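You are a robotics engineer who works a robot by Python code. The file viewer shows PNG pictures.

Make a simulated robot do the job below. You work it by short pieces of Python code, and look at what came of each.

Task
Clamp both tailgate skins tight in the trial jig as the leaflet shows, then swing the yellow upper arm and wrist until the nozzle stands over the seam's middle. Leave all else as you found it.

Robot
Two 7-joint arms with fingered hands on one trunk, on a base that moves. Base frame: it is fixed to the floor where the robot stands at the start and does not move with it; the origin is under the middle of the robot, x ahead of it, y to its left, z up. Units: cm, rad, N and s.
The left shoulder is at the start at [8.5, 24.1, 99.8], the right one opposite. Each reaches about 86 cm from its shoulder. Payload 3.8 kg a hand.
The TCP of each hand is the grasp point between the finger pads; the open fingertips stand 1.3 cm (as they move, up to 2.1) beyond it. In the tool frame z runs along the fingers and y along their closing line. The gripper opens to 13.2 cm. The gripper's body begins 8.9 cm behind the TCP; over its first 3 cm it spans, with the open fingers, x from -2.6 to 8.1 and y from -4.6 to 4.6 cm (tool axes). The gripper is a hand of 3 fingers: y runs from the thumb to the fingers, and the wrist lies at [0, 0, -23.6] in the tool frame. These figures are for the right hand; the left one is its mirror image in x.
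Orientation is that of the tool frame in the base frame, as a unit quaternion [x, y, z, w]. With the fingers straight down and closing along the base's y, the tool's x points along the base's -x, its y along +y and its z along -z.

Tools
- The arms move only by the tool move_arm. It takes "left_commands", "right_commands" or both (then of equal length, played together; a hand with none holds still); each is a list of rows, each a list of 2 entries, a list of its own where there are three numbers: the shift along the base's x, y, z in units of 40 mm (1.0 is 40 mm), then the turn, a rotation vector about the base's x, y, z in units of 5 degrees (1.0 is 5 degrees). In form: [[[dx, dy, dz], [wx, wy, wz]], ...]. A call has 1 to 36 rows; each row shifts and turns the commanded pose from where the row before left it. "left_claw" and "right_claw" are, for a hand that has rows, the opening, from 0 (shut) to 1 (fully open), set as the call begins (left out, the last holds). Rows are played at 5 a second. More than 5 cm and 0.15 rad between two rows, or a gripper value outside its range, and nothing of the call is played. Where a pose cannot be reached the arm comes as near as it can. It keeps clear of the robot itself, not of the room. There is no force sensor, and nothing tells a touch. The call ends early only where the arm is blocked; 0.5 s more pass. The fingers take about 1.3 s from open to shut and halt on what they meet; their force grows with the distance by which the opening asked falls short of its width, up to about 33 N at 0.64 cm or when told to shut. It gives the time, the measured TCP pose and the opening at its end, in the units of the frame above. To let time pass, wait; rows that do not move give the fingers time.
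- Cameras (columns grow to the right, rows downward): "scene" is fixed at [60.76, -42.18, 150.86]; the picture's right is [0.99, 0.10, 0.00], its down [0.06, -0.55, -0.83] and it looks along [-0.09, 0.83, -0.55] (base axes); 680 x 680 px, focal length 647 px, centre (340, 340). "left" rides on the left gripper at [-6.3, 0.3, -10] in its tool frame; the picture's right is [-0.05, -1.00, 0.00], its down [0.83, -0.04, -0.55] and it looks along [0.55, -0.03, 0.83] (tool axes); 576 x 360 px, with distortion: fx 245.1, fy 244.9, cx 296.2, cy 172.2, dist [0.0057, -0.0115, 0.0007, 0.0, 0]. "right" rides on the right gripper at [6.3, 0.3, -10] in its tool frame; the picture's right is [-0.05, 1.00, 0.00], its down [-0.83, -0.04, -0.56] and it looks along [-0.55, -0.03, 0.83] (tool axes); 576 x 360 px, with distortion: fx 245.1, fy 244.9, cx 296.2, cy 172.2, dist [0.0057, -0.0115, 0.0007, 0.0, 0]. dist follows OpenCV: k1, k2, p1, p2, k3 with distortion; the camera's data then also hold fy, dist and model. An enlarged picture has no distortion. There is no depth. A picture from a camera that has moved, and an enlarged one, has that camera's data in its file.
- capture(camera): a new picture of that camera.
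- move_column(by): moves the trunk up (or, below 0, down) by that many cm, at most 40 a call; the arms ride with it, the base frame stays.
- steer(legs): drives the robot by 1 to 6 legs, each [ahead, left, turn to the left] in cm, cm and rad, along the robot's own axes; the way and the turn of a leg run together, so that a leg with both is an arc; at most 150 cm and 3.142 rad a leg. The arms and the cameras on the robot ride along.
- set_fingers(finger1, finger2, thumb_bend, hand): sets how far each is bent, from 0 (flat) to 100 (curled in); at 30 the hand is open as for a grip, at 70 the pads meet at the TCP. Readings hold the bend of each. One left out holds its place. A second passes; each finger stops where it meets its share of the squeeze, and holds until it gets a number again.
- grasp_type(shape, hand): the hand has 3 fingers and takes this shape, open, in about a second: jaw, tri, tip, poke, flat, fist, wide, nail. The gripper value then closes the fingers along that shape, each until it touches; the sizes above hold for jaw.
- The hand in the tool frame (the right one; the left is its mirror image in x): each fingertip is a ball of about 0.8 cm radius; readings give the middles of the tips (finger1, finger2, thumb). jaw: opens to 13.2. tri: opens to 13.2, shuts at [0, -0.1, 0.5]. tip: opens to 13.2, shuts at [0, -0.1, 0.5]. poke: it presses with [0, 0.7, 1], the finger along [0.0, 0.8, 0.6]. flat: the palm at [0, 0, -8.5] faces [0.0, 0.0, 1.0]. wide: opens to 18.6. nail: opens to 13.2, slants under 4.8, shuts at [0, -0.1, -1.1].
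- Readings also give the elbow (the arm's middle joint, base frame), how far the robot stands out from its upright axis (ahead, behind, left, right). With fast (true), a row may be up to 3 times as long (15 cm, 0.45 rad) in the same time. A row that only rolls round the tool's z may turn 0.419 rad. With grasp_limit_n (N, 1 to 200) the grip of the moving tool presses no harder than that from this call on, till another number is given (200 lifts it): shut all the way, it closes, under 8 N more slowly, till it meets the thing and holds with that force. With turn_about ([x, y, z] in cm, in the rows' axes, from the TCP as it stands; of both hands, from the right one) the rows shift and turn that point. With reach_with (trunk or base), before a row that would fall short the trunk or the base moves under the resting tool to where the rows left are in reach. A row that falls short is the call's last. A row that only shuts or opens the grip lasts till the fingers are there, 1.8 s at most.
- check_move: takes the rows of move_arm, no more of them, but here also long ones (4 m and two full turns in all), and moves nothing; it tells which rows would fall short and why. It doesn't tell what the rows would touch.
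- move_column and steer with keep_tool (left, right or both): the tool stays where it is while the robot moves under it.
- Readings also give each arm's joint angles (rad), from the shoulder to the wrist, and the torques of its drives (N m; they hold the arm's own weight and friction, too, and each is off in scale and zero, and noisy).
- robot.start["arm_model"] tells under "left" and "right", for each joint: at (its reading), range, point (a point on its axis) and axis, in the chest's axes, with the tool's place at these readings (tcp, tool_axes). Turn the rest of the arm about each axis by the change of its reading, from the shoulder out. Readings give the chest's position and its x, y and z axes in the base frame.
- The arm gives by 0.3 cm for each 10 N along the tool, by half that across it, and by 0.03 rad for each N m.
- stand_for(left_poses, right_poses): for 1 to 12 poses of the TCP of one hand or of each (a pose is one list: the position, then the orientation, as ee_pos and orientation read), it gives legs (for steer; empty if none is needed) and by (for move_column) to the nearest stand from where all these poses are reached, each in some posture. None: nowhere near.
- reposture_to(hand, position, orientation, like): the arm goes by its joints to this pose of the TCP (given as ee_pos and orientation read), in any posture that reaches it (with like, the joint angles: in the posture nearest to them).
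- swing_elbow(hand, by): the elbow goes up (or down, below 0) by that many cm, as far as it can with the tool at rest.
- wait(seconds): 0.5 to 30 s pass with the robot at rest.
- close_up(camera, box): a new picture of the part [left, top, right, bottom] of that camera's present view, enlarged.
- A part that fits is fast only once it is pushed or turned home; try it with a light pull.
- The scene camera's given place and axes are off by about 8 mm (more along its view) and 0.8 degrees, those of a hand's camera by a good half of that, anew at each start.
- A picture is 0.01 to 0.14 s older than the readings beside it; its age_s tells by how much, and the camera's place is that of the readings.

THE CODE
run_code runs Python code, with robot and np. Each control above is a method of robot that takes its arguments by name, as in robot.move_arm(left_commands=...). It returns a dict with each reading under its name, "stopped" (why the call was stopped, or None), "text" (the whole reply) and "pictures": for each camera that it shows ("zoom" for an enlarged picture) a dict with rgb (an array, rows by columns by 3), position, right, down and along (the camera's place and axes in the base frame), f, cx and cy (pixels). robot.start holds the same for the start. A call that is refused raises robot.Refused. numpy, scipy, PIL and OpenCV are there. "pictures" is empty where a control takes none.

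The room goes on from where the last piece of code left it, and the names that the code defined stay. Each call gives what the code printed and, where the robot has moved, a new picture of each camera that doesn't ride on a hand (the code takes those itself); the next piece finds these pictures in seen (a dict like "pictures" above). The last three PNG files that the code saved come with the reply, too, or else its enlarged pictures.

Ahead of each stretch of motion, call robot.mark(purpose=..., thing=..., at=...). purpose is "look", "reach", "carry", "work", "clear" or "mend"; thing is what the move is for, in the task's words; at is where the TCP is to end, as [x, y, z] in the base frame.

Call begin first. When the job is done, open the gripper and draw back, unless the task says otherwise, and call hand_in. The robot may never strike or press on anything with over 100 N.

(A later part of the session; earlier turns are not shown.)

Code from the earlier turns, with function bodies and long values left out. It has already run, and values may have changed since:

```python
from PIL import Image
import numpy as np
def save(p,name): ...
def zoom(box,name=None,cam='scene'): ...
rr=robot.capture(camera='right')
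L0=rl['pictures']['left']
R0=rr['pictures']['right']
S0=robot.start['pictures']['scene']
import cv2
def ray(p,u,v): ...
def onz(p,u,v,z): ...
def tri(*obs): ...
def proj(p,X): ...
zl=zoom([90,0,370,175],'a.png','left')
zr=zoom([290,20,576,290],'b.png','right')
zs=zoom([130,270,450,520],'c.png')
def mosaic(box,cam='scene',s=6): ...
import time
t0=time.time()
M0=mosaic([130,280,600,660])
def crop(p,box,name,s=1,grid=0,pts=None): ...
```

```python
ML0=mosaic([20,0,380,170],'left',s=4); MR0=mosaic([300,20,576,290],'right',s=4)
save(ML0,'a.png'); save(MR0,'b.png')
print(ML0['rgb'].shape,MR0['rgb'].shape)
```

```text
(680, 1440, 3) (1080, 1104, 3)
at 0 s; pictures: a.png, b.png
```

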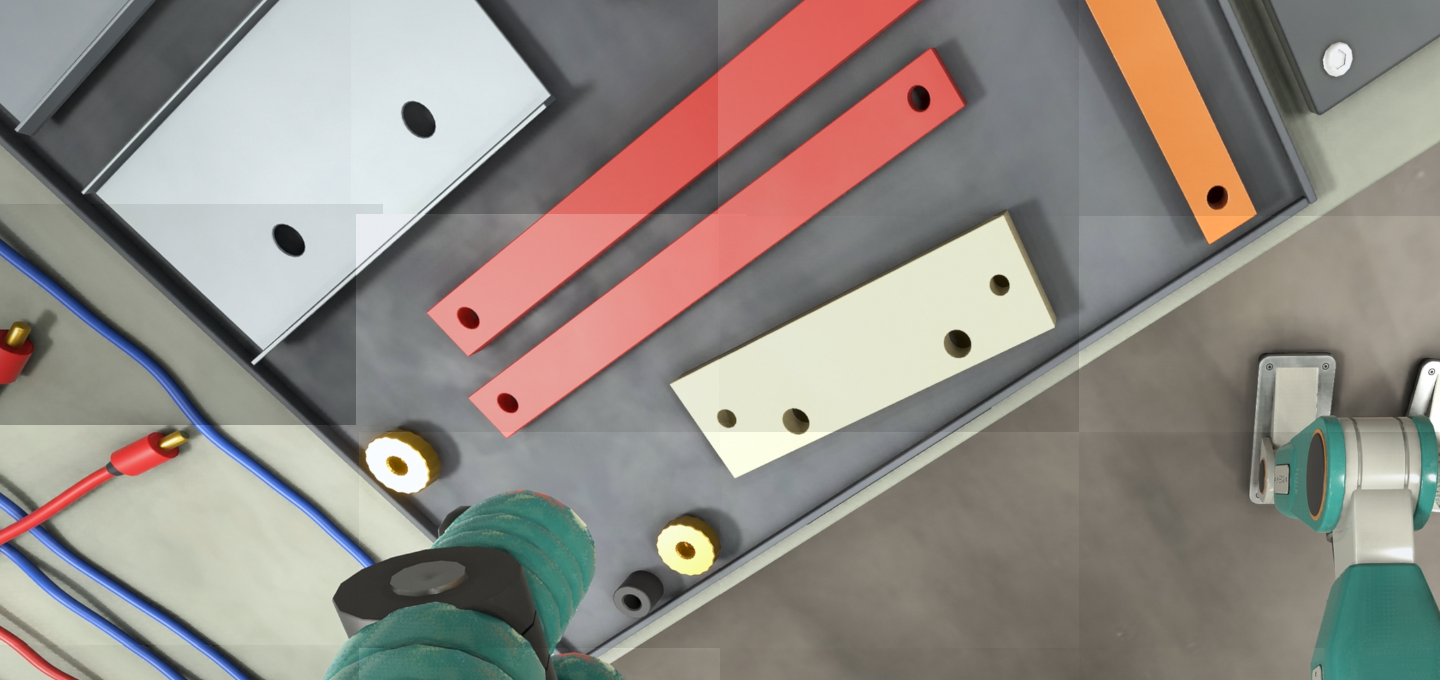

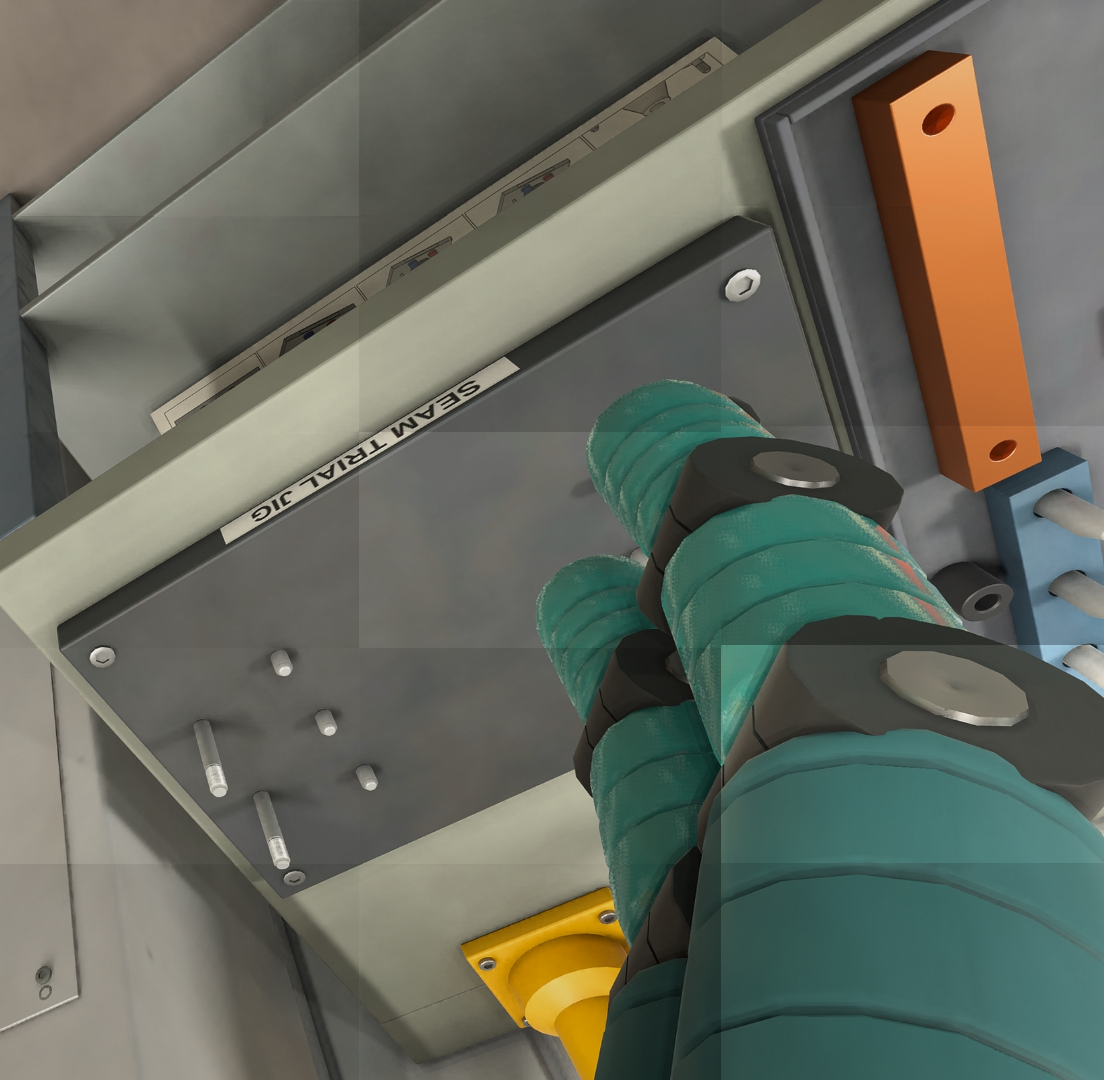

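```python
from scipy import ndimage as ndi
from scipy.optimize import minimize, least_squares
from scipy.spatial.transform import Rotation as Rot
def projN(p,X):
    X=np.asarray(X,float)-np.array(p['position'])
    z=X@np.array(p['along']); x=X@np.array(p['right'])/z; y=X@np.array(p['down'])/z
    if p.get('dist') is not None:
        k1,k2,p1,p2,k3=p['dist']; r2=x*x+y*y; s=1+k1*r2+k2*r2*r2+k3*r2**3
        x,y=x*s+2*p1*x*y+p2*(r2+2*x*x), y*s+p1*(r2+2*y*y)+2*p2*x*y
    return np.stack([p['cx']+p['f']*x, p['cy']+p.get('fy',p['f'])*y],-1)
def rect(p,c,half,res,ang=0):
    hx,hy=(half,half) if np.isscalar(half) else half
    a=np.arange(-hx,hx+1e-9,res); b=np.arange(-hy,hy+1e-9,res)
    A,B=np.meshgrid(a,b)
    e1=np.array([np.cos(ang),np.sin(ang),0]); e2=np.array([np.sin(ang),-np.cos(ang),0])
    X=np.array(c)[None,None]+A[...,None]*e1+B[...,None]*e2
    uv=projN(p,X).astype(np.float32)-0.5
    return cv2.remap(p['rgb'],uv[...,0],uv[...,1],cv2.INTER_LINEAR)
TILES=[]
def circ(p,u,v,z,r0,search=0.15,rtol=0.2,keep=True,arc=None):
    c=onz(p,u,v,z); res=0.01; half=round(r0*1.3+search+0.15,2)
    im=rect(p,c,half,res); g=ndi.gaussian_filter(im.astype(float),(1.5,1.5,0))
    gy,gx=np.gradient(g,axis=(0,1)); n=(im.shape[0]-1)/2
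    th=np.linspace(0,2*np.pi,72,endpoint=False) if arc is None else np.radians(np.linspace(arc[0],arc[1],50))
    cs,sn=np.cos(th),-np.sin(th)
    def sc(q):
        q=np.atleast_2d(q)
        x=n+(q[:,0:1]+q[:,2:3]*cs)/res; y=n+(q[:,1:2]+q[:,2:3]*sn)/res
        t=0
        for k in range(3):
            t=t+(ndi.map_coordinates(gx[...,k],[y,x],order=1)*cs+ndi.map_coordinates(gy[...,k],[y,x],order=1)*sn)**2
        return (t**0.25).mean(1)
    o=np.arange(-search,search+1e-9,0.025); rr_=np.arange(r0*(1-rtol),r0*(1+rtol)+1e-9,0.02)
    G=np.array(np.meshgrid(o,o,rr_)).reshape(3,-1).T
    q=G[np.argmax(sc(G))]
    q=minimize(lambda q:-sc(q)[0],q,method='Nelder-Mead',options=dict(initial_simplex=q+np.vstack([np.zeros(3),np.eye(3)*0.012]),xatol=1e-3,fatol=1e-4)).x
    X=c+np.array([q[0],-q[1],0])
    if keep:
        t=im.copy(); cv2.circle(t,(int((n+q[0]/res)*16),int((n+q[1]/res)*16)),int(q[2]/res*16),(0,255,0),1,cv2.LINE_AA,4)
        TILES.append(cv2.resize(t,(160,160)))
    return projN(p,X),q[2]
def tiles(name='t.png',w=7):
    global TILES
    T=TILES+[np.zeros((160,160,3),np.uint8)]*((-len(TILES))%w)
    Image.fromarray(np.vstack([np.hstack(T[i:i+w]) for i in range(0,len(T),w)])).save(name); TILES.clear()
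OBS=[]  # (picname, pointname, u, v, sigma_px)
PICS={'M0':(M0,'scene'),'ML0':(ML0,'left'),'MR0':(MR0,'right')}
def addc(pn,name,u,v,z,r0,sig=1.0,**k):
    uv,r=circ(PICS[pn][0],u,v,z,r0,**k); OBS.append((pn,name,uv[0],uv[1],sig)); print(pn,name,uv,round(2*r,2))
for a in [('nutA',456,249,79.5,.42),('nutB',222,461,79.5,.42),('spA',160,389,80,.42),('r1f',506,359,79.5,.45),('r2f',626,355,79.5,.45),('r1n',794,772,79.5,.45),('r2n',940,764,79.5,.45),
          ('b1sf',415,529,80,.42),('b1bf',386,593,80,.6),('b1bn',448,765,80,.6),('b1sn',523,815,80,.42),('s1f',755,256,79,.6),('s1n',861,377,79,.6),
          ('cuN',585,1055,80,.45),('cuF',1097,875,80,.45),('scNL',751,1192,80,.55),('scFL',1399,947,80,.55),('scNR',1306,2082,80,.55),('scFR',2060,1696,80,.55),('spD',1371,820,80,.42),
          ('b2sn',1031,557,80,.42),('b2bn',1139,555,80,.6),('b2bf',1388,475,80,.6),('b2sf',1444,428,80,.42),('s2f',1112,159,79,.6),('s2n',1230,271,79,.6),('spB',1212,401,80,.42),('spC',1619,512,80,.42),('nutC',1309,593,79.5,.42),('nutD',1531,598,79.5,.42)]:
    addc('M0',*a)
for a in [('nutA',397,465,79.5,.42),('nutB',685,550,79.5,.42),('spA',632,602,80,.42),('r1f',507,402,79.5,.45),('r2f',468,317,79.5,.45),('r1n',918,98,79.5,.45),
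          ('b1sf',726,418,80,.42),('b1bf',796,421,80,.6),('b1bn',957,343,80,.6),('b1sn',999,284,80,.42),('s1f',289,240,79,.6),('s1n',418,119,79,.6),('cuN',1217,197,80,.45),('scNL',1338,59,80,.55)]:
    addc('ML0',*a)
for a in [('cuN',938,118,80,.45),('cuF',1002,450,80,.45),('scNL',743,286,80,.55),('scNR',102,657,80,.55),('scFR',294,878,80,.55),('spD',987,600,80,.42)]:
    addc('MR0',*a)
tiles()
print({k:v for k,v in rr.items() if k not in('pictures',)})
```

```text
M0 nutA [455.77 249.25] 1.01
M0 nutB [221.44 460.9 ] 1.02
M0 spA [159.77 391.95] 0.87
M0 r1f [506.  360.3] 0.94
M0 r2f [626.59 355.36] 0.95
M0 r1n [793.97 772.73] 0.96
M0 r2n [940.43 763.84] 0.96
M0 b1sf [415.57 530.15] 0.89
M0 b1bf [386.51 593.3 ] 1.28
M0 b1bn [448.22 765.86] 1.28
M0 b1sn [523.16 815.63] 0.9
M0 s1f [755.55 255.82] 1.31
M0 s1n [861.03 377.6 ] 1.32
M0 cuN [ 584.7  1055.38] 0.94
M0 cuF [1096.78  875.78] 0.93
M0 scNL [ 750.9  1191.37] 1.15
M0 scFL [1399.66  946.61] 1.16
M0 scNR [1305.54 2082.33] 1.17
M0 scFR [2060.14 1695.77] 1.17
M0 spD [1370.79  820.67] 0.9
M0 b2sn [1031.51  557.63] 0.9
M0 b2bn [1139.7   555.08] 1.27
M0 b2bf [1388.9   476.02] 1.27
M0 b2sf [1444.28  428.01] 0.9
M0 s2f [1112.1   159.95] 1.3
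M0 s2n [1230.46  271.65] 1.31
M0 spB [1212.    402.83] 0.87
M0 spC [1620.26  513.93] 0.89
M0 nutC [1310.57  594.91] 0.85
M0 nutD [1531.84  599.66] 0.84
ML0 nutA [397.08 465.88] 1.03
ML0 nutB [685.41 550.51] 1.03
ML0 spA [632.44 601.73] 0.92
ML0 r1f [507.83 403.09] 0.97
ML0 r2f [468.36 318.08] 0.98
ML0 r1n [918.75  98.68] 0.95
ML0 b1sf [726.77 418.63] 0.91
ML0 b1bf [795.97 421.5 ] 1.29
ML0 b1bn [957.6  344.09] 1.28
ML0 b1sn [999.66 285.29] 0.9
ML0 s1f [288.66 240.57] 1.36
ML0 s1n [418.53 119.82] 1.36
ML0 cuN [1217.49  197.77] 0.93
ML0 scNL [1337.76   59.54] 1.17
MR0 cuN [938.15 119.56] 0.96
MR0 cuF [1002.66  450.41] 0.93
MR0 scNL [742.79 285.55] 1.19
MR0 scNR [102.58 657.33] 1.18
MR0 scFR [294.55 878.26] 1.18
MR0 spD [986.41 602.58] 0.92
{'stopped': None, 'text': 'taken', 'taken': ''}
at 0 s; pictures: t.png
```

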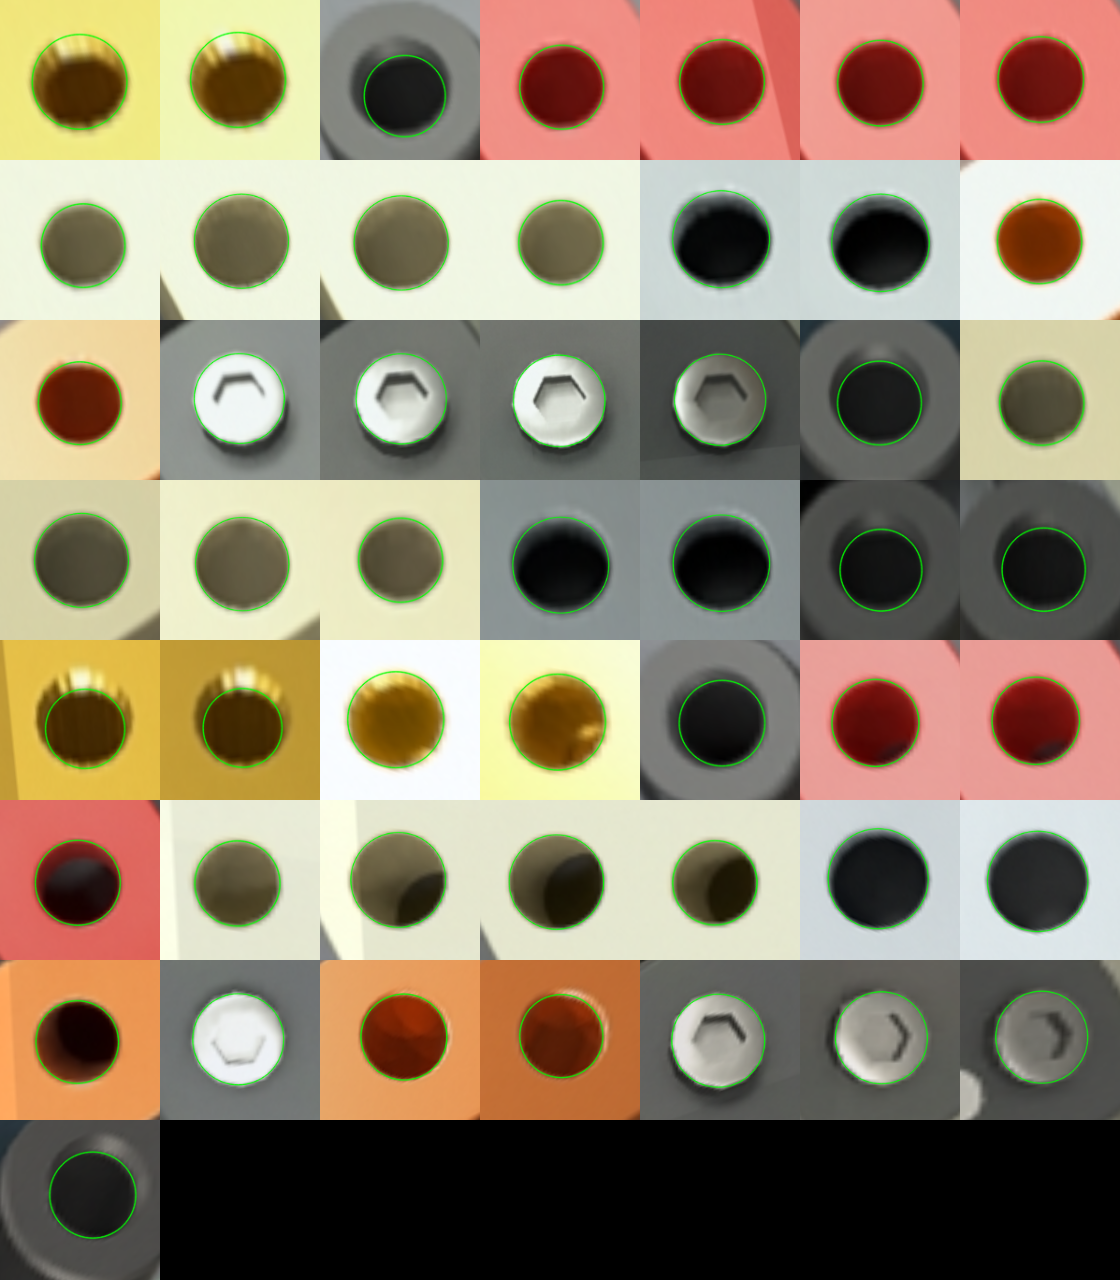

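```python
def addp(pn,name,u,v,sig=1.5): OBS.append((pn,name,u,v,sig))
for a in [('dRf',1357,1708,81.2,.22),('dRm',1533,1624,81.2,.22),('dRb',1703,1545,81.2,.22),('tRf',1550,1748,84.5,.3),('tRb',1792,1630,84.5,.3),
          ('dLf',1045,1259,81.2,.22),('dLm',1207,1193,81.2,.22),('dLb',1363,1131,81.2,.22),('tLf',1005,1009,84.5,.3),('tLb',1216,931,84.5,.3)]:
    addc('M0',*a,search=0.08)
for a in [('dRf',285,670,81.2,.22),('dRm',329,730,81.2,.22),('dRb',370,784,81.2,.22),('tRf',219,790,84.5,.3),('tRb',282,863,84.5,.3)]:
    addc('MR0',*a,search=0.08,sig=1.5)
tiles()
OBS=[o if not o[1].startswith('sp') else o[:4]+(3.0,) for o in OBS]
def corr(p,c,n=None):
    R=np.array([p['right'],p['down'],p['along']],float).T
    U,_,Vt=np.linalg.svd(R); R=U@Vt
    pos=np.array(p['position'],float)+R@c[:3]; R=R@Rot.from_rotvec(c[3:6]).as_matrix()
    if n is not None:
        pos=pos+n[:3]; R=Rot.from_rotvec(n[3:6]).as_matrix()@R
    q=dict(p); q.update(position=pos,right=R[:,0],down=R[:,1],along=R[:,2]); return q
GROUPS={'rest':['b1sf','b1bf','b1bn','b1sn','b2sn','b2bn','b2bf','b2sf'],'red':['r1f','r2f','r1n','r2n'],'skin':['s1f','s1n','s2f','s2n'],'cu':['cuN','cuF'],'screw':['scNL','scFL','scNR','scFR'],
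 'nut':['nutA','nutB','nutC','nutD'],'sp':['spA','spB','spC','spD','spE'],'dow':['dRf','dRm','dRb','dLf','dLm','dLb'],'stud':['tRf','tRb','tLf','tLb']}
EQD=[(('dRf','dLf'),('dRm','dLm')),(('dRb','dLb'),('dRm','dLm')),(('cuN','cuF'),('dRm','dLm')),(('b1sf','b1sn'),('dRm','dLm')),(('b2sf','b2sn'),('dRm','dLm')),
 (('tRf','tLf'),('tRb','tLb')),(('r1f','r1n'),('tRf','tLf')),(('r2f','r2n'),('tRf','tLf')),(('b1bf','b1bn'),('b2bf','b2bn')),(('s1f','s1n'),('b2bf','b2bn')),(('s2f','s2n'),('b2bf','b2bn')),
 (('dRf','dLb'),('dRb','dLf')),(('tRf','tLb'),('tRb','tLf')),(('scNL','scFR'),('scNR','scFL')),(('scNL','scNR'),('scFL','scFR')),(('scNL','scFL'),('scNR','scFR'))]
CAL={'scene':np.zeros(6),'left':np.zeros(6),'right':np.zeros(6)}; PT={}; NZ={}
SN=[0.06,0.002]
def BA(verbose=True):
    names=sorted({o[1] for o in OBS}); pn=[k for k in PICS if PICS[k][1]!='scene' and any(o[0]==k for o in OBS)]
    for n in names:
        if n not in PT:
            o=[o for o in OBS if o[1]==n]
            PT[n]=onz(corr(PICS[o[0][0]][0],CAL[PICS[o[0][0]][1]]),o[0][2],o[0][3],80)
    cams=['scene','left','right']; ix={n:i for i,n in enumerate(names)}
    x0=np.concatenate([CAL[c] for c in cams]+[NZ.get(k,np.zeros(6)) for k in pn]+[PT[n] for n in names])
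    by={k:[o for o in OBS if o[0]==k] for k in PICS}; by={k:v for k,v in by.items() if v}
    arr={k:(np.array([ix[o[1]] for o in v]),np.array([o[2:4] for o in v]),np.array([o[4] for o in v])) for k,v in by.items()}
    def unpack(x):
        return {c:x[6*i:6*i+6] for i,c in enumerate(cams)},{k:x[18+6*i:24+6*i] for i,k in enumerate(pn)},x[18+6*len(pn):].reshape(-1,3)
    def res(x,rep=False):
        C,N,P=unpack(x); r=[]
        for k,(I,uv,s) in arr.items():
            e=projN(corr(PICS[k][0],C[PICS[k][1]],N.get(k)),P[I])-uv
            if rep: print(k,'rms',np.sqrt((e**2).mean()).round(2),[(o[1],ee.round(1).tolist()) for o,ee in zip(by[k],e) if np.abs(ee).max()>2.5*o[4]], N.get(k,np.zeros(6))*[1,1,1,57.3,57.3,57.3])
            r.append((e/s[:,None]).ravel())
        r.append(C['scene']/[.6,.6,1.0,.01,.01,.01])
        for c in cams[1:]: r.append(C[c]/[.3,.3,.4,.006,.006,.006])
        for k in pn: r.append(N[k]/([SN[0]]*3+[SN[1]]*3))
        for g in GROUPS.values():
            z=np.array([P[ix[n],2] for n in g if n in ix])
            if len(z): r.append((z-z.mean())/0.015)
        for (a,b),(c,d) in EQD:
            if all(n in ix for n in (a,b,c,d)): r.append([(np.linalg.norm(P[ix[a]]-P[ix[b]])-np.linalg.norm(P[ix[c]]-P[ix[d]]))/0.02])
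        r.append((P[:,2]-80)/50)
        return np.concatenate(r)
    s=least_squares(res,x0,loss='soft_l1',f_scale=2.0,x_scale='jac',max_nfev=60)
    C,N,P=unpack(s.x); CAL.update(C); NZ.update(N)
    for n in names: PT[n]=P[ix[n]]
    if verbose:
        res(s.x,True)
        cov=np.linalg.pinv(s.jac.T@s.jac); sd=np.sqrt(np.diag(cov)); k=np.array([1,1,1,57.3,57.3,57.3])
        for i,c in enumerate(cams): print(c,C[c]*k,'+-',sd[6*i:6*i+6]*k)
        if 'dRm' in ix: print('dRm sd',sd[18+6*len(pn)+3*ix['dRm']:][:3])
BA()
for n in PT: print(n,PT[n])
for a,b in [('dRm','dLm'),('tRf','tLf'),('b1bf','b1bn'),('dRf','dRb'),('tRf','tRb'),('scNL','scNR'),('scNL','scFL')]: print(a,b,np.linalg.norm(PT[a]-PT[b]), np.degrees(np.arctan2(*(PT[b]-PT[a])[1::-1])))
```

```text
M0 dRf [1357.78 1708.39] 0.53
M0 dRm [1534.56 1625.15] 0.54
M0 dRb [1704.09 1545.68] 0.54
M0 tRf [1550.5  1747.81] 0.59
M0 tRb [1793.1  1629.98] 0.59
M0 dLf [1044.32 1258.1 ] 0.54
M0 dLm [1206.79 1193.48] 0.54
M0 dLb [1363.74 1131.03] 0.53
M0 tLf [1004.78 1009.16] 0.6
M0 tLb [1216.05  931.5 ] 0.59
MR0 dRf [285.05 671.44] 0.55
MR0 dRm [329.87 731.27] 0.55
MR0 dRb [371.16 786.29] 0.56
MR0 tRf [219.59 791.43] 0.68
MR0 tRb [282.83 864.1 ] 0.7
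M0 rms 0.06 [] [0. 0. 0. 0. 0. 0.]
ML0 rms 0.1 [] [0.   0.   0.01 0.   0.   0.  ]
MR0 rms 0.23 [] [-0.   -0.   -0.   -0.03 -0.03  0.01]
scene [0.14 0.18 1.09 0.66 0.71 0.14] +- [0.37 0.29 0.71 0.09 0.2  0.15]
left [-0.06  0.05 -0.25 -0.    0.   -0.05] +- [0.28 0.25 0.28 0.28 0.25 0.23]
right [-0.12 -0.08  0.03 -0.26 -0.19 -0.28] +- [0.27 0.25 0.27 0.19 0.21 0.22]
dRm sd [0.36 0.27 0.47]
b1bf [26.29 50.1  81.07]
b1bn [30.33 42.22 81.07]
b1sf [26.25 53.4  81.07]
b1sn [32.99 40.27 81.07]
b2bf [55.86 59.32 81.07]
b2bn [48.56 54.29 81.07]
b2sf [57.45 62.21 81.07]
b2sn [45.3  53.84 81.07]
cuF [49.18 39.29 81.06]
cuN [36.98 30.98 81.07]
dLb [57.16 29.28 81.94]
dLf [49.87 24.26 81.94]
dLm [53.5  26.77 81.94]
dRb [65.53 17.13 81.94]
dRf [58.24 12.11 81.94]
dRm [61.88 14.62 81.94]
nutA [22.94 70.17 80.89]
nutB [19.02 56.75 80.89]
nutC [53.91 53.01 80.89]
nutD [60.56 53.43 80.89]
r1f [26.25 64.05 80.47]
r1n [39.93 43.59 80.47]
r2f [30.16 64.74 80.47]
r2n [44.01 44.4  80.47]
s1f [33.04 71.82 80.24]
s1n [38.07 64.52 80.24]
s2f [44.52 79.71 80.24]
s2n [49.55 72.42 80.24]
scFL [57.57 37.35 80.94]
scFR [73.21 14.66 80.94]
scNL [42.18 26.75 80.94]
scNR [57.81  4.05 80.94]
spA [15.95 60.03 81.16]
spB [49.91 62.78 81.16]
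spC [63.14 57.82 81.16]
spD [56.46 42.26 81.16]
tLb [53.15 32.53 85.28]
tLf [48.28 29.18 85.28]
tRb [67.11 12.26 85.28]
tRf [62.24  8.91 85.28]
dRm dLm 14.757270714413545 124.5880454634479
tRf tLf 24.60795124925061 124.5574105712619
b1bf b1bn 8.858531147921731 -62.83235356283812
dRf dRb 8.856826560703285 34.57210070975572
tRf tRb 5.9082469309914165 34.55861833500596
scNL scNR 27.559477981438476 -55.435036105496486
scNL scFL 18.694984610109604 34.565523108270796
at 0 s; pictures: t.png
```

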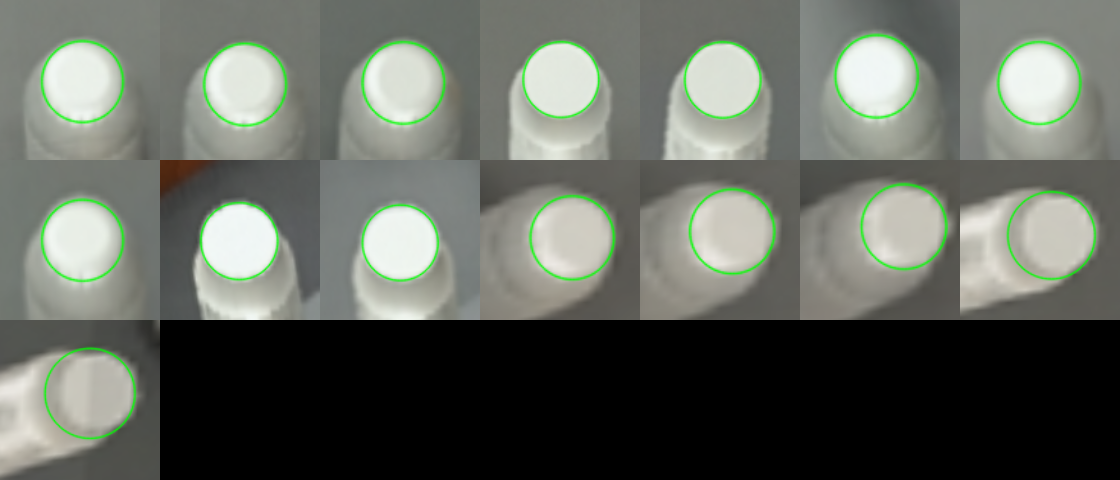

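```python
TH=np.radians(34.56); E1=np.array([np.cos(TH),np.sin(TH),0]); E2=np.array([-np.sin(TH),np.cos(TH),0])
O=(PT['dRm']+PT['dLm'])/2; O[2]=0
def toB(X): X=np.array(X)-O; return np.array([X@E1,X@E2,X[2]])
def frB(b): return O+b[0]*E1+b[1]*E2+np.array([0,0,b[2]])
def cp(name): p,c=PICS[name]; return corr(p,CAL[c],NZ.get(name))
def cs(p): return corr(p,CAL['scene'])
M=cp('M0')
for n in PT: print(n,toB(PT[n]))
def vert(p,top,bot,ztop):
    X=onz(p,*top,ztop); o,d=ray(p,*bot); 
    t=((X-o)[:2]@d[:2])/(d[:2]@d[:2]); Y=o+t*d; return toB(X),toB(Y)
print('rest corner',vert(M,(441,869),(447,916),81.07))
print('cu corner',vert(M,(549,1101),(553,1149),81.07))
print('red corner',vert(M,(777,817),(779,844),80.47))
print('stud',vert(M,(1550.5,1747.8),(1541,1890),85.28))
print('dowel',vert(M,(1357.8,1708.4),(1356.5,1743),81.94))
print('jig corner',vert(M,(1279,2177),(1279,2235),80.75))
print('origin',toB([0,0,0]), 'left tcp',toB([36.07,35.66,117.15]),'right',toB([37.2,0,106.7]))
im=rect(M,frB([8,25,80]),(45,25),0.06,ang=TH-np.pi/2)
Image.fromarray(im).save('a.png')
```

```text
b1bf [-9.18 42.04 81.07]
b1bn [-10.32  33.25  81.07]
b1sf [-7.34 44.77 81.07]
b1sn [-9.24 30.14 81.07]
b2bf [20.4  32.84 81.07]
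b2bn [11.54 32.85 81.07]
b2sf [23.35 34.32 81.07]
b2sn [ 8.6  34.32 81.07]
cuF [ 3.54 20.15 81.06]
cuN [-11.22  20.22  81.07]
dLb [ 4.43  7.38 81.94]
dLf [-4.42  7.38 81.94]
dLm [-0.    7.38 81.94]
dRb [ 4.43 -7.38 81.94]
dRf [-4.42 -7.38 81.94]
dRm [ 0.   -7.38 81.94]
nutA [-0.55 60.46 80.89]
nutB [-11.39  51.63  80.89]
nutC [15.21 28.76 80.89]
nutD [20.93 25.33 80.89]
r1f [-1.3  53.54 80.47]
r1n [-1.64 28.93 80.47]
r2f [ 2.31 51.89 80.47]
r2n [ 2.18 27.29 80.47]
s1f [ 8.7  56.09 80.24]
s1n [ 8.7  47.23 80.24]
s2f [22.63 56.07 80.24]
s2n [22.64 47.22 80.24]
scFL [ 9.35 13.79 80.94]
scFR [  9.35 -13.77  80.94]
scNL [-9.34 13.78 80.94]
scNR [ -9.34 -13.77  80.94]
spA [-12.06  56.07  81.16]
spB [17.47 39.08 81.16]
spC [25.54 27.48 81.16]
spD [11.22 18.46 81.16]
tLb [ 2.97 12.32 85.28]
tLf [-2.94 12.32 85.28]
tRb [  2.97 -12.28  85.28]
tRf [ -2.94 -12.28  85.28]
rest corner (array([-11.99,  29.05,  81.07]), array([-12.01,  29.06,  79.39]))
cu corner (array([-12.61,  19.08,  81.07]), array([-12.67,  19.09,  79.42]))
red corner (array([-2.84, 27.36, 80.47]), array([-2.84, 27.36, 79.49]))
stud (array([ -2.94, -12.29,  85.28]), array([ -2.93, -12.29,  80.78]))
dowel (array([-4.42, -7.39, 81.94]), array([-4.43, -7.38, 80.81]))
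jig corner (array([-10.71, -15.14,  80.75]), array([-10.7 , -15.15,  78.84]))
origin [-59.25  15.69   0.  ] left tcp [ -9.32  24.59 117.15] right [-28.61  -5.42 106.7 ]
at 0 s; pictures: a.png
```

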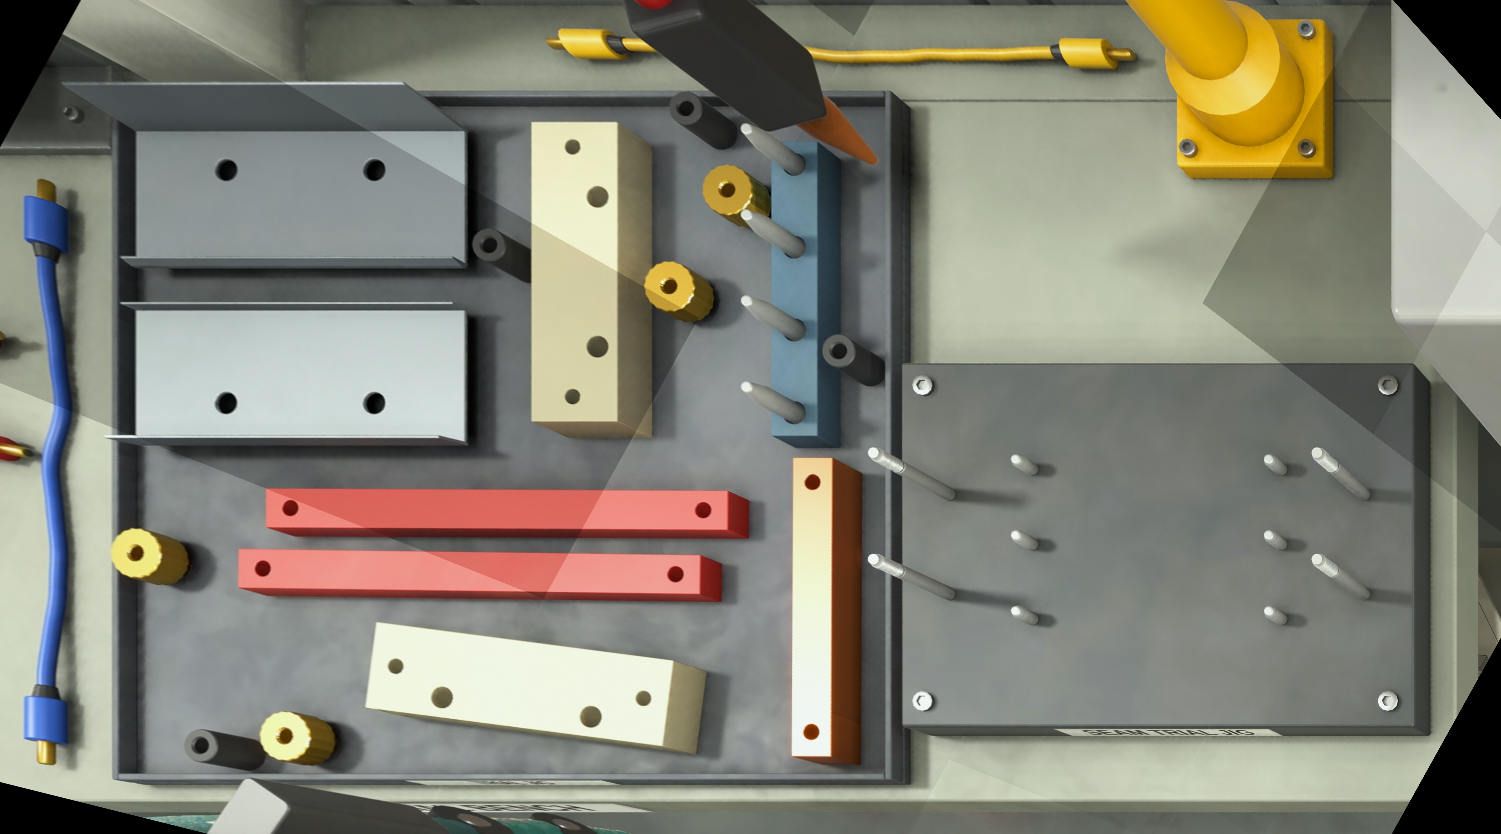

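```python
Sc=cs(S0)
def b7(u,v): return (1600+u/0.7, v/0.7)
for q in [(418,791),(555,917),(705,845)]: print('ybase screw',toB(onz(M,*b7(*q),80.0)))
print('bench back',toB(onz(M,*b7(430,590),78.84)),toB(onz(M,*b7(760,850),78.84)))
for z in (95,97,99,101): print(z,'shoulder top',toB(onz(M,*b7(655,392),z)),'elbow top',toB(onz(M,*b7(289,140),z)))
for z in (86,88,90,92): print(z,'nozzle tip',toB(onz(M,*b7(102,516),z)))
for z in (99,101,103,105): print(z,'handle top',toB(onz(M,*b7(132,186),z)))
for z in (105,108,111,114,117): print(z,'shelf',toB(onz(Sc,338,213,z)),toB(onz(Sc,547,357,z)),toB(onz(Sc,677,309,z)))
for z in (90,100,110): print(z,'cab',toB(onz(Sc,497,553,z)),toB(onz(Sc,645,475,z)),toB(onz(Sc,580,665,z)))
print('bench front',toB(onz(Sc,312,672,78.84)),toB(onz(Sc,210,485,78.84)))
print('bench right',toB(onz(Sc,400,640,78.84)))
for q in [(1209,735),(1362,683),(1510,632),(1652,583)]: print('pin tip',[toB(onz(M,*q,z)) for z in (83,83.5,84)])
for q in [(1210,808),(1361,754),(1506,702),(1647,652)]: print('rack hole',toB(onz(M,*q,80.65)))
print('rack corner',vert(M,(1190,849),(1193,885),80.65))
zoom([0,440,340,680],'a.png'); zoom([0,0,576,360],'b.png','right');zoom([100,150,420,360],'c.png','left')
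```

```text
ybase screw [24.16 -1.21 80.  ]
ybase screw [24.2  -8.28 80.  ]
ybase screw [31.32 -8.29 80.  ]
bench back [33.24  8.36 78.84] [33.94 -8.71 78.84]
95 shoulder top [32.34 -1.07 95.  ] elbow top [32.11 18.85 95.  ]
97 shoulder top [29.98 -2.95 97.  ] elbow top [29.76 16.25 97.  ]
99 shoulder top [27.62 -4.83 99.  ] elbow top [27.41 13.65 99.  ]
101 shoulder top [ 25.26  -6.71 101.  ] elbow top [ 25.06  11.04 101.  ]
86 nozzle tip [18.62 11.61 86.  ]
88 nozzle tip [17.02  9.59 88.  ]
90 nozzle tip [15.42  7.58 90.  ]
92 nozzle tip [13.83  5.57 92.  ]
99 handle top [20.34 13.78 99.  ]
101 handle top [ 18.26  11.17 101.  ]
103 handle top [ 16.19   8.56 103.  ]
105 handle top [ 14.12   5.96 105.  ]
105 shelf [ 22.85  46.51 105.  ] [ 22.48  -7.56 105.  ] [ 47.14  -7.51 105.  ]
108 shelf [ 19.16  39.9  108.  ] [ 18.81 -10.58 108.  ] [ 41.83 -10.53 108.  ]
111 shelf [ 15.47  33.29 111.  ] [ 15.15 -13.59 111.  ] [ 36.53 -13.55 111.  ]
114 shelf [ 11.78  26.68 114.  ] [ 11.49 -16.6  114.  ] [ 31.22 -16.56 114.  ]
117 shelf [  8.1   20.07 117.  ] [  7.82 -19.62 117.  ] [ 25.92 -19.58 117.  ]
90 cab [  7.06 -19.16  90.  ] [ 32.21 -18.93  90.  ] [  5.25 -33.3   90.  ]
100 cab [  0.46 -24.77 100.  ] [ 21.43 -24.57 100.  ] [ -1.05 -36.55 100.  ]
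110 cab [ -6.15 -30.38 110.  ] [ 10.64 -30.22 110.  ] [ -7.36 -39.81 110.  ]
bench front [-14.93 -15.46  78.84] [-15.12  17.86  78.84]
bench right [ -4.04 -17.06  78.84]
pin tip [array([ 8.  , 21.93, 83.  ]), array([ 7.7 , 21.37, 83.5 ]), array([ 7.39, 20.81, 84.  ])]
pin tip [array([12.93, 21.91, 83.  ]), array([12.59, 21.35, 83.5 ]), array([12.25, 20.8 , 84.  ])]
pin tip [array([17.89, 21.92, 83.  ]), array([17.52, 21.36, 83.5 ]), array([17.14, 20.81, 84.  ])]
pin tip [array([22.84, 21.93, 83.  ]), array([22.42, 21.38, 83.5 ]), array([22.01, 20.82, 84.  ])]
rack hole [ 7.87 21.64 80.65]
rack hole [12.81 21.68 80.65]
rack hole [17.74 21.72 80.65]
rack hole [22.69 21.74 80.65]
rack corner (array([ 6.53, 20.35, 80.65]), array([ 6.6 , 20.31, 79.35]))
at 0 s; pictures: a.png, b.png, c.png
```

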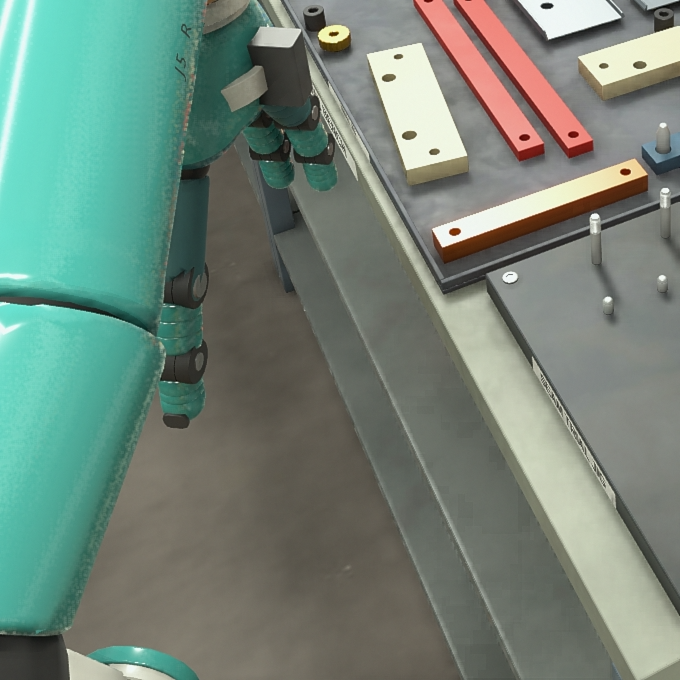

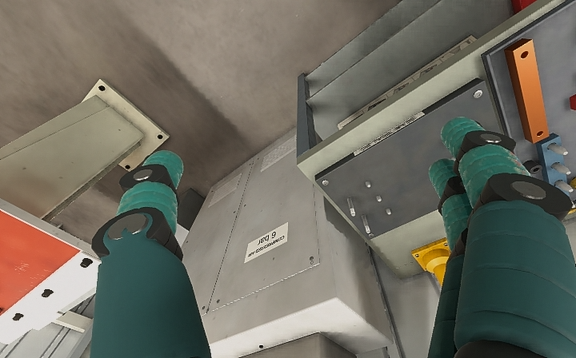

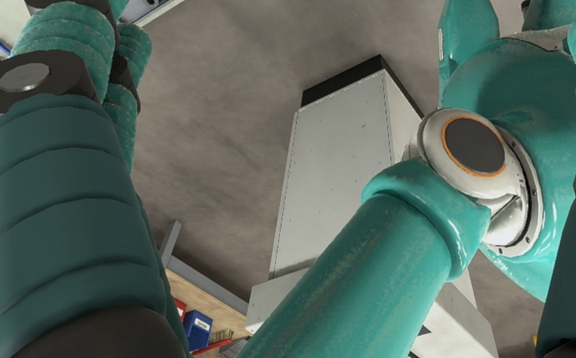

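```python
zl2=zoom([100,150,420,360],None,'left')
for q in [(302,92),(380,55)]: print('rear cab',toB(onz(zl2,*q,0)))
for q in [(92,78),(162,135),(135,170)]: print('right stand foot',toB(onz(R0,*q,0)))
for q in [(293,128),(210,187)]: print('air cab base',toB(onz(R0,*q,0)))
print('air cab top corner',[ (tri((S0,497,553),(R0,*q))) for q in [(335,300)]], toB(tri((S0,497,553),(R0,335,300))[0]))
for q in [(343,89),(384,92)]: print('toe',onz(L0,*q,0))
AM=robot.start['arm_model']
def fk(h,q):
    m=AM[h]; R=np.eye(3); t=np.zeros(3); pts=[];ax=[]
    for i in range(7):
        a=np.array(m['axis'][i]);a=a/np.linalg.norm(a); p=np.array(m['point'][i])
        pts.append(R@p+t); ax.append(R@a)
        Ri=Rot.from_rotvec(a*(q[i]-m['at'][i])).as_matrix()
        t=t+R@(p-Ri@p); R=R@Ri
    return R@np.array(m['tcp'])+t, R@np.array(m['tool_axes']).T, np.array(pts),np.array(ax)
st=robot.start
CR=np.array(st['chest axes']).T; CP=np.array(st['chest position'])
for h in('left','right'):
    p,R,pts,ax=fk(h,st[h+'_joint angles']); print(CP+CR@p, (CR@R).round(2).tolist()); print((CP+pts@CR.T))
zoom([300,60,576,300],'a.png','left'); zoom([110,0,300,270],'b.png')
```

```text
rear cab [-88.17  96.2    0.  ]
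rear cab [-88.57  60.3    0.  ]
right stand foot [-69.87 -91.21   0.  ]
right stand foot [-32.84 -89.91   0.  ]
right stand foot [ -28.99 -120.51   -0.  ]
air cab base [  5.58 -33.58   0.  ]
air cab base [  5.2 -96.    0. ]
air cab top corner [(array([72.82,  4.72, 93.81]), [0.18, 0.18])] [  3.4  -21.74  93.81]
toe [ 9.85 10.54  0.  ]
toe [  9.44 -10.64   0.  ]
[ 35.96  35.72 117.19] [[-1.0, -0.0, -0.0], [-0.0, 1.0, 0.0], [0.0, 0.0, -1.0]]
[[  7.    17.37 100.16]
 [  8.43  24.11  99.87]
 [  8.46  30.15 107.43]
 [ 11.05  43.02 126.02]
 [ 18.79  42.03 132.23]
 [ 35.99  35.69 140.83]
 [ 35.98  35.7  135.33]]
[ 37.14  -0.08 106.82] [[-1.0, 0.0, -0.0], [0.0, 1.0, -0.0], [0.0, -0.0, -1.0]]
[[  7.   -17.41 100.16]
 [  9.9  -23.23 102.47]
 [ 18.64 -24.97 106.24]
 [ 38.91 -26.42 116.48]
 [ 40.16 -18.12 121.85]
 [ 37.18  -0.04 130.46]
 [ 37.17  -0.05 124.95]]
at 0 s; pictures: a.png, b.png
```

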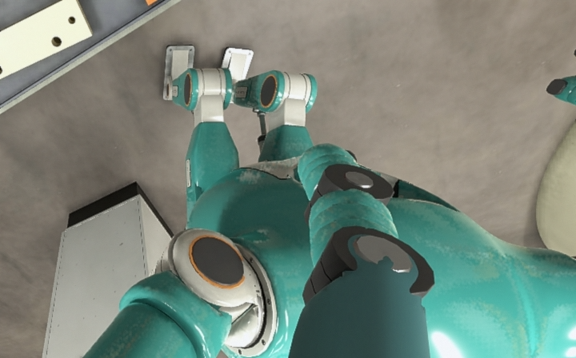

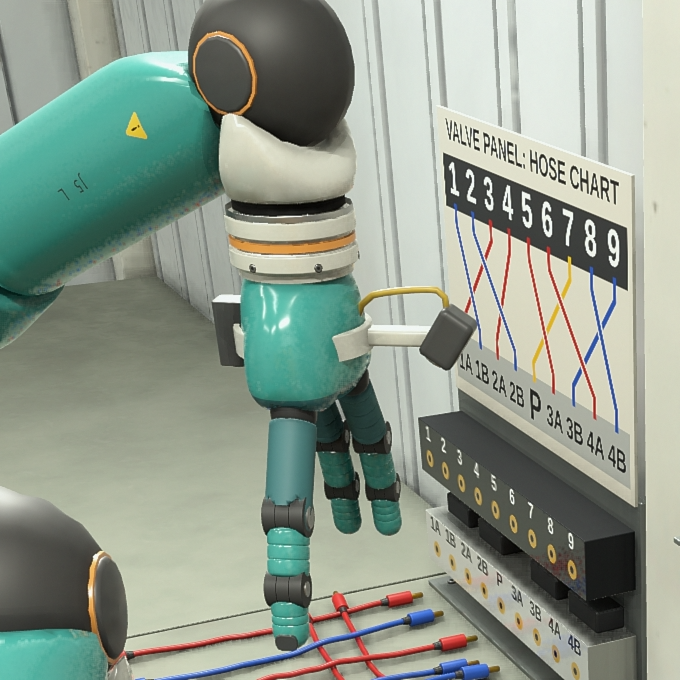

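```python
RB=Rot.from_euler('z',TH).as_matrix()
def RtB(c,lean=0,ld=180,hand='left'):
    # c: azimuth (bench deg) of camera side; lean: wrist leans toward azimuth ld
    cv=np.array([np.cos(np.radians(c)),np.sin(np.radians(c)),0]); z=np.array([0,0,-1.])
    x=-cv if hand=='left' else cv; R=np.array([x,np.cross(z,x),z]).T
    l=np.array([np.cos(np.radians(ld)),np.sin(np.radians(ld)),0])
    return Rot.from_rotvec(np.cross([0,0,1],l)*np.radians(lean)).as_matrix()@R
def ik(h,p,R,q0,it=80):
    rg=np.array(AM[h]['range']); q=np.array(q0,float)
    for _ in range(it):
        pp,RR,pts,ax=fk(h,q)
        e=np.r_[p-pp,30*Rot.from_matrix(R@RR.T).as_rotvec()]
        if np.linalg.norm(e)<0.05: break
        J=np.vstack([np.cross(ax,pp-pts).T,30*ax.T])
        mid=rg.mean(1); hw=(rg[:,1]-rg[:,0])/2; w=np.clip(1-((q-mid)/hw)**6,0.02,1)
        Jw=J*w; dq=w*(Jw.T@np.linalg.solve(Jw@Jw.T+4*np.eye(6),e))
        dq*=min(1,0.3/np.abs(dq).max()); q=np.clip(q+dq,rg[:,0],rg[:,1])
    return q,np.linalg.norm(e)
def toChest(pb,Rb,stand):
    Rs=Rot.from_euler('z',np.radians(stand[2])).as_matrix()
    p=Rs.T@(np.array(pb)-[stand[0],stand[1],0]); return CR.T@(p-CP),CR.T@Rs.T@Rb
TEST=[('cu',(-3.8,20.2,82),RtB(180)),('jig90',(0,0,83),RtB(90)),('jig270',(4.5,0,83),RtB(270)),('rest1',(-8.3,37.5,82),RtB(83)),('rest2',(16,34.3,82),RtB(180)),('rest2b',(16,34.3,82),RtB(0)),
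 ('pin4',(22.7,21.7,83),RtB(180,25)),('pinpl',(6,-4.5,84),RtB(180,25)),('pin4v',(22.7,21.7,83),RtB(180)),('skin2',(21,51.6,82),RtB(90)),('spC',(25.5,27.5,82),RtB(180,25)),('spA',(-12,56,82),RtB(180)),('nutA',(-.5,60.5,82),RtB(180)),('studR',(3,-12.3,87),RtB(90)),('studR2',(3,-12.3,87),RtB(180))]
q0=np.array(st['left_joint angles'])
for stand in [(-40,6,0),(-40,12,0),(-38,8,-10),(-43,8,0)]:
    print(stand)
    for n,p,R in TEST:
        pc,Rc=toChest(p,R,stand); qq=q0.copy()
        best=None
        for j7 in(-2,0,2):
            qq[6]=j7; q,e=ik('left',pc,Rc,qq)
            if best is None or e<best[1]-0.05: best=(q,e)
        q,e=best; el=CP+CR@fk('left',q)[2][3]
        print('  ',n,round(e,1),q,el)
```

```text
(-40, 6, 0)
   cu 1.2 [-1.12  2.5   1.87  2.23 -1.42  1.52  3.  ] [ 30.83  44.26 106.45]
   jig90 15.7 [-0.71  2.57  1.52  2.14 -1.33  1.11  1.57] [ 31.17  40.86 113.12]
   jig270 16.4 [-1.    2.57  1.81  2.06 -1.45  1.27 -1.64] [ 32.12  42.05 108.23]
   rest1 0.0 [ 0.66  1.36  0.3   2.5  -1.42  2.    1.  ] [17.34 54.41 92.79]
   rest2 0.0 [-1.15  2.5   1.82  1.45 -1.46  1.56  2.24] [ 30.82  44.42 105.69]
   rest2b 0.0 [-1.15  2.5   1.82  1.45 -1.46  1.56 -0.9 ] [ 30.83  44.41 105.69]
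   pin4 3.0 [-0.95  2.57  1.57  1.72 -1.76  1.14  2.68] [ 32.13  41.91 108.53]
   pinpl 19.5 [-0.95  2.57  1.8   2.09 -1.71  1.21  3.  ] [ 32.04  41.84 109.06]
   pin4v 8.8 [-0.78  2.57  1.35  1.49 -1.24  1.23  2.37] [ 31.65  41.3  111.3 ]
   skin2 0.0 [-1.15  2.52  1.74  0.82 -1.42  1.57  0.05] [ 31.18  44.04 105.31]
   spC 1.2 [-1.    2.57  1.57  1.55 -1.72  1.11  2.5 ] [ 32.2   42.16 107.53]
   spA 0.0 [ 2.67  2.57 -1.96  2.23 -1.56  1.77  1.79] [-1.05 53.49 99.6 ]
   nutA 0.0 [ 0.36  1.37  0.62  1.75 -1.75  2.01  1.72] [12.14 55.66 93.58]
   studR 28.1 [-0.81  2.57  1.76  2.03 -1.4   1.14  1.71] [ 31.52  41.17 111.85]
   studR2 25.6 [-0.56  2.57  1.44  2.03 -1.16  0.96  3.  ] [ 30.09  40.37 115.73]
(-40, 12, 0)
   cu 3.5 [-0.67  2.57  1.43  2.2  -1.25  1.23  3.  ] [ 31.    40.78 113.58]
   jig90 21.0 [-0.95  2.57  1.8   2.15 -1.45  1.19  1.66] [ 32.03  41.81 109.16]
   jig270 22.1 [-0.82  2.57  1.64  2.04 -1.4   1.11 -1.55] [ 31.71  41.28 111.19]
   rest1 0.0 [ 0.22  2.19  0.43  2.51 -1.21  1.14  1.04] [ 18.09  49.64 116.99]
   rest2 0.9 [-0.95  2.57  1.57  1.5  -1.34  1.44  2.36] [ 32.14  41.93 108.43]
   rest2b 0.9 [-0.95  2.57  1.57  1.5  -1.34  1.44 -0.79] [ 32.14  41.93 108.43]
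   pin4 7.3 [-1.06  2.57  1.74  1.78 -1.85  1.19  2.77] [ 32.2   42.41 106.67]
   pinpl 23.8 [-0.51  2.57  1.31  2.13 -1.53  0.83  3.  ] [ 29.74  40.32 116.33]
   pin4v 12.3 [-0.96  2.57  1.65  1.55 -1.39  1.3   2.52] [ 32.14  41.94 108.42]
   skin2 0.0 [-1.15  2.53  1.78  1.   -1.44  1.57  0.24] [ 31.42  43.75 105.31]
   spC 4.7 [-0.95  2.57  1.53  1.66 -1.76  1.06  2.63] [ 32.14  41.94 108.41]
   spA 0.0 [ 2.86  2.57 -2.08  2.4  -1.56  1.87  2.02] [ 1.18 53.74 96.84]
   nutA 0.0 [ 0.41  1.37  0.54  1.93 -1.68  2.01  1.94] [13.1  55.48 93.36]
   studR 33.9 [-0.79  2.57  1.75  2.02 -1.43  1.07  1.78] [ 31.43  41.09 112.19]
   studR2 30.3 [-0.85  2.57  1.78  2.04 -1.27  1.05  3.  ] [ 31.72  41.37 111.01]
(-38, 8, -10)
   cu 0.1 [-1.15  2.36  1.91  2.46 -1.42  1.5  -3.  ] [ 27.59  47.52 107.21]
   jig90 11.6 [-0.8   2.57  1.63  2.16 -1.34  1.22  1.75] [ 31.61  41.18 111.62]
   jig270 11.4 [-1.01  2.57  1.83  2.08 -1.43  1.34 -1.5 ] [ 32.13  42.12 107.96]
   rest1 3.0 [-0.98  1.58  1.57  2.51 -1.31  1.44  0.85] [  4.76  55.38 109.67]
   rest2 0.0 [-1.15  2.18  1.73  1.76 -1.39  1.47  2.39] [ 23.12  50.74 108.14]
   rest2b 0.0 [-1.15  2.18  1.73  1.76 -1.39  1.47 -0.75] [ 23.13  50.74 108.13]
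   pin4 0.0 [-1.15  2.43  1.8   1.87 -1.87  1.35  2.82] [ 29.36  45.98 106.26]
   pinpl 16.1 [-0.82  2.57  1.66  2.22 -1.77  1.3  -2.79] [ 31.68  41.26 111.3 ]
   pin4v 0.9 [-0.94  2.57  1.57  1.43 -1.33  1.47  2.46] [ 32.13  41.89 108.62]
   skin2 0.0 [ 0.99  1.39  0.03  1.41 -1.85  1.96  0.27] [22.54 52.95 95.09]
   spC 0.0 [-1.15  2.33  1.72  1.79 -1.82  1.22  2.66] [ 26.98  48.13 106.91]
   spA 6.4 [ 1.55  2.57 -1.52  2.26 -1.23  1.14  1.73] [ -1.45  49.   117.51]
   nutA 0.0 [ 2.66  2.57 -1.95  1.96 -1.61  1.78  1.68] [-1.09 53.48 99.66]
   studR 22.1 [-0.71  2.57  1.62  2.03 -1.3   1.11  1.76] [ 31.07  40.8  113.42]
   studR2 21.3 [-0.9   2.57  1.83  2.07 -1.36  1.21 -3.  ] [ 31.85  41.56 110.28]
(-43, 8, 0)
   cu 0.5 [-0.85  2.57  1.59  2.14 -1.35  1.38  3.  ] [ 31.87  41.45 110.46]
   jig90 18.1 [-0.97  2.57  1.8   2.08 -1.45  1.24  1.57] [ 32.07  41.91 108.76]
   jig270 19.7 [-0.62  2.57  1.37  1.98 -1.29  1.01 -1.68] [ 30.67  40.65 114.39]
   rest1 0.0 [ 0.88  1.39  0.04  2.43 -1.45  1.95  1.03] [20.9  53.49 94.23]
   rest2 1.0 [-0.97  2.57  1.57  1.35 -1.34  1.45  2.2 ] [ 32.18  42.05 107.94]
   rest2b 1.0 [-0.97  2.57  1.57  1.35 -1.34  1.45 -0.94] [ 32.18  42.05 107.94]
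   pin4 5.9 [-0.89  2.57  1.49  1.67 -1.73  1.05  2.65] [ 32.04  41.72 109.34]
   pinpl 21.3 [-0.97  2.57  1.79  2.19 -1.91  1.2  -2.99] [ 32.08  41.92 108.69]
   pin4v 11.8 [-1.    2.57  1.67  1.44 -1.41  1.33  2.4 ] [ 32.18  42.1  107.79]
   skin2 1.5 [-1.07  2.57  1.59  0.79 -1.33  1.5   0.06] [ 32.21  42.54 106.06]
   spC 4.2 [-1.01  2.57  1.59  1.52 -1.73  1.06  2.48] [ 32.21  42.23 107.26]
   spA 0.0 [ 2.97  2.53 -2.16  2.21 -1.63  1.9   1.89] [ 3.25 54.09 96.27]
   nutA 0.0 [ 0.54  1.38  0.45  1.72 -1.76  2.01  1.77] [15.25 55.11 93.57]
   studR 30.7 [-0.82  2.57  1.75  1.97 -1.42  1.12  1.69] [ 31.57  41.21 111.66]
   studR2 27.7 [-0.87  2.57  1.79  1.99 -1.32  1.11  3.  ] [ 31.81  41.47 110.58]
at 0 s; pictures: none, as the robot has not moved
```

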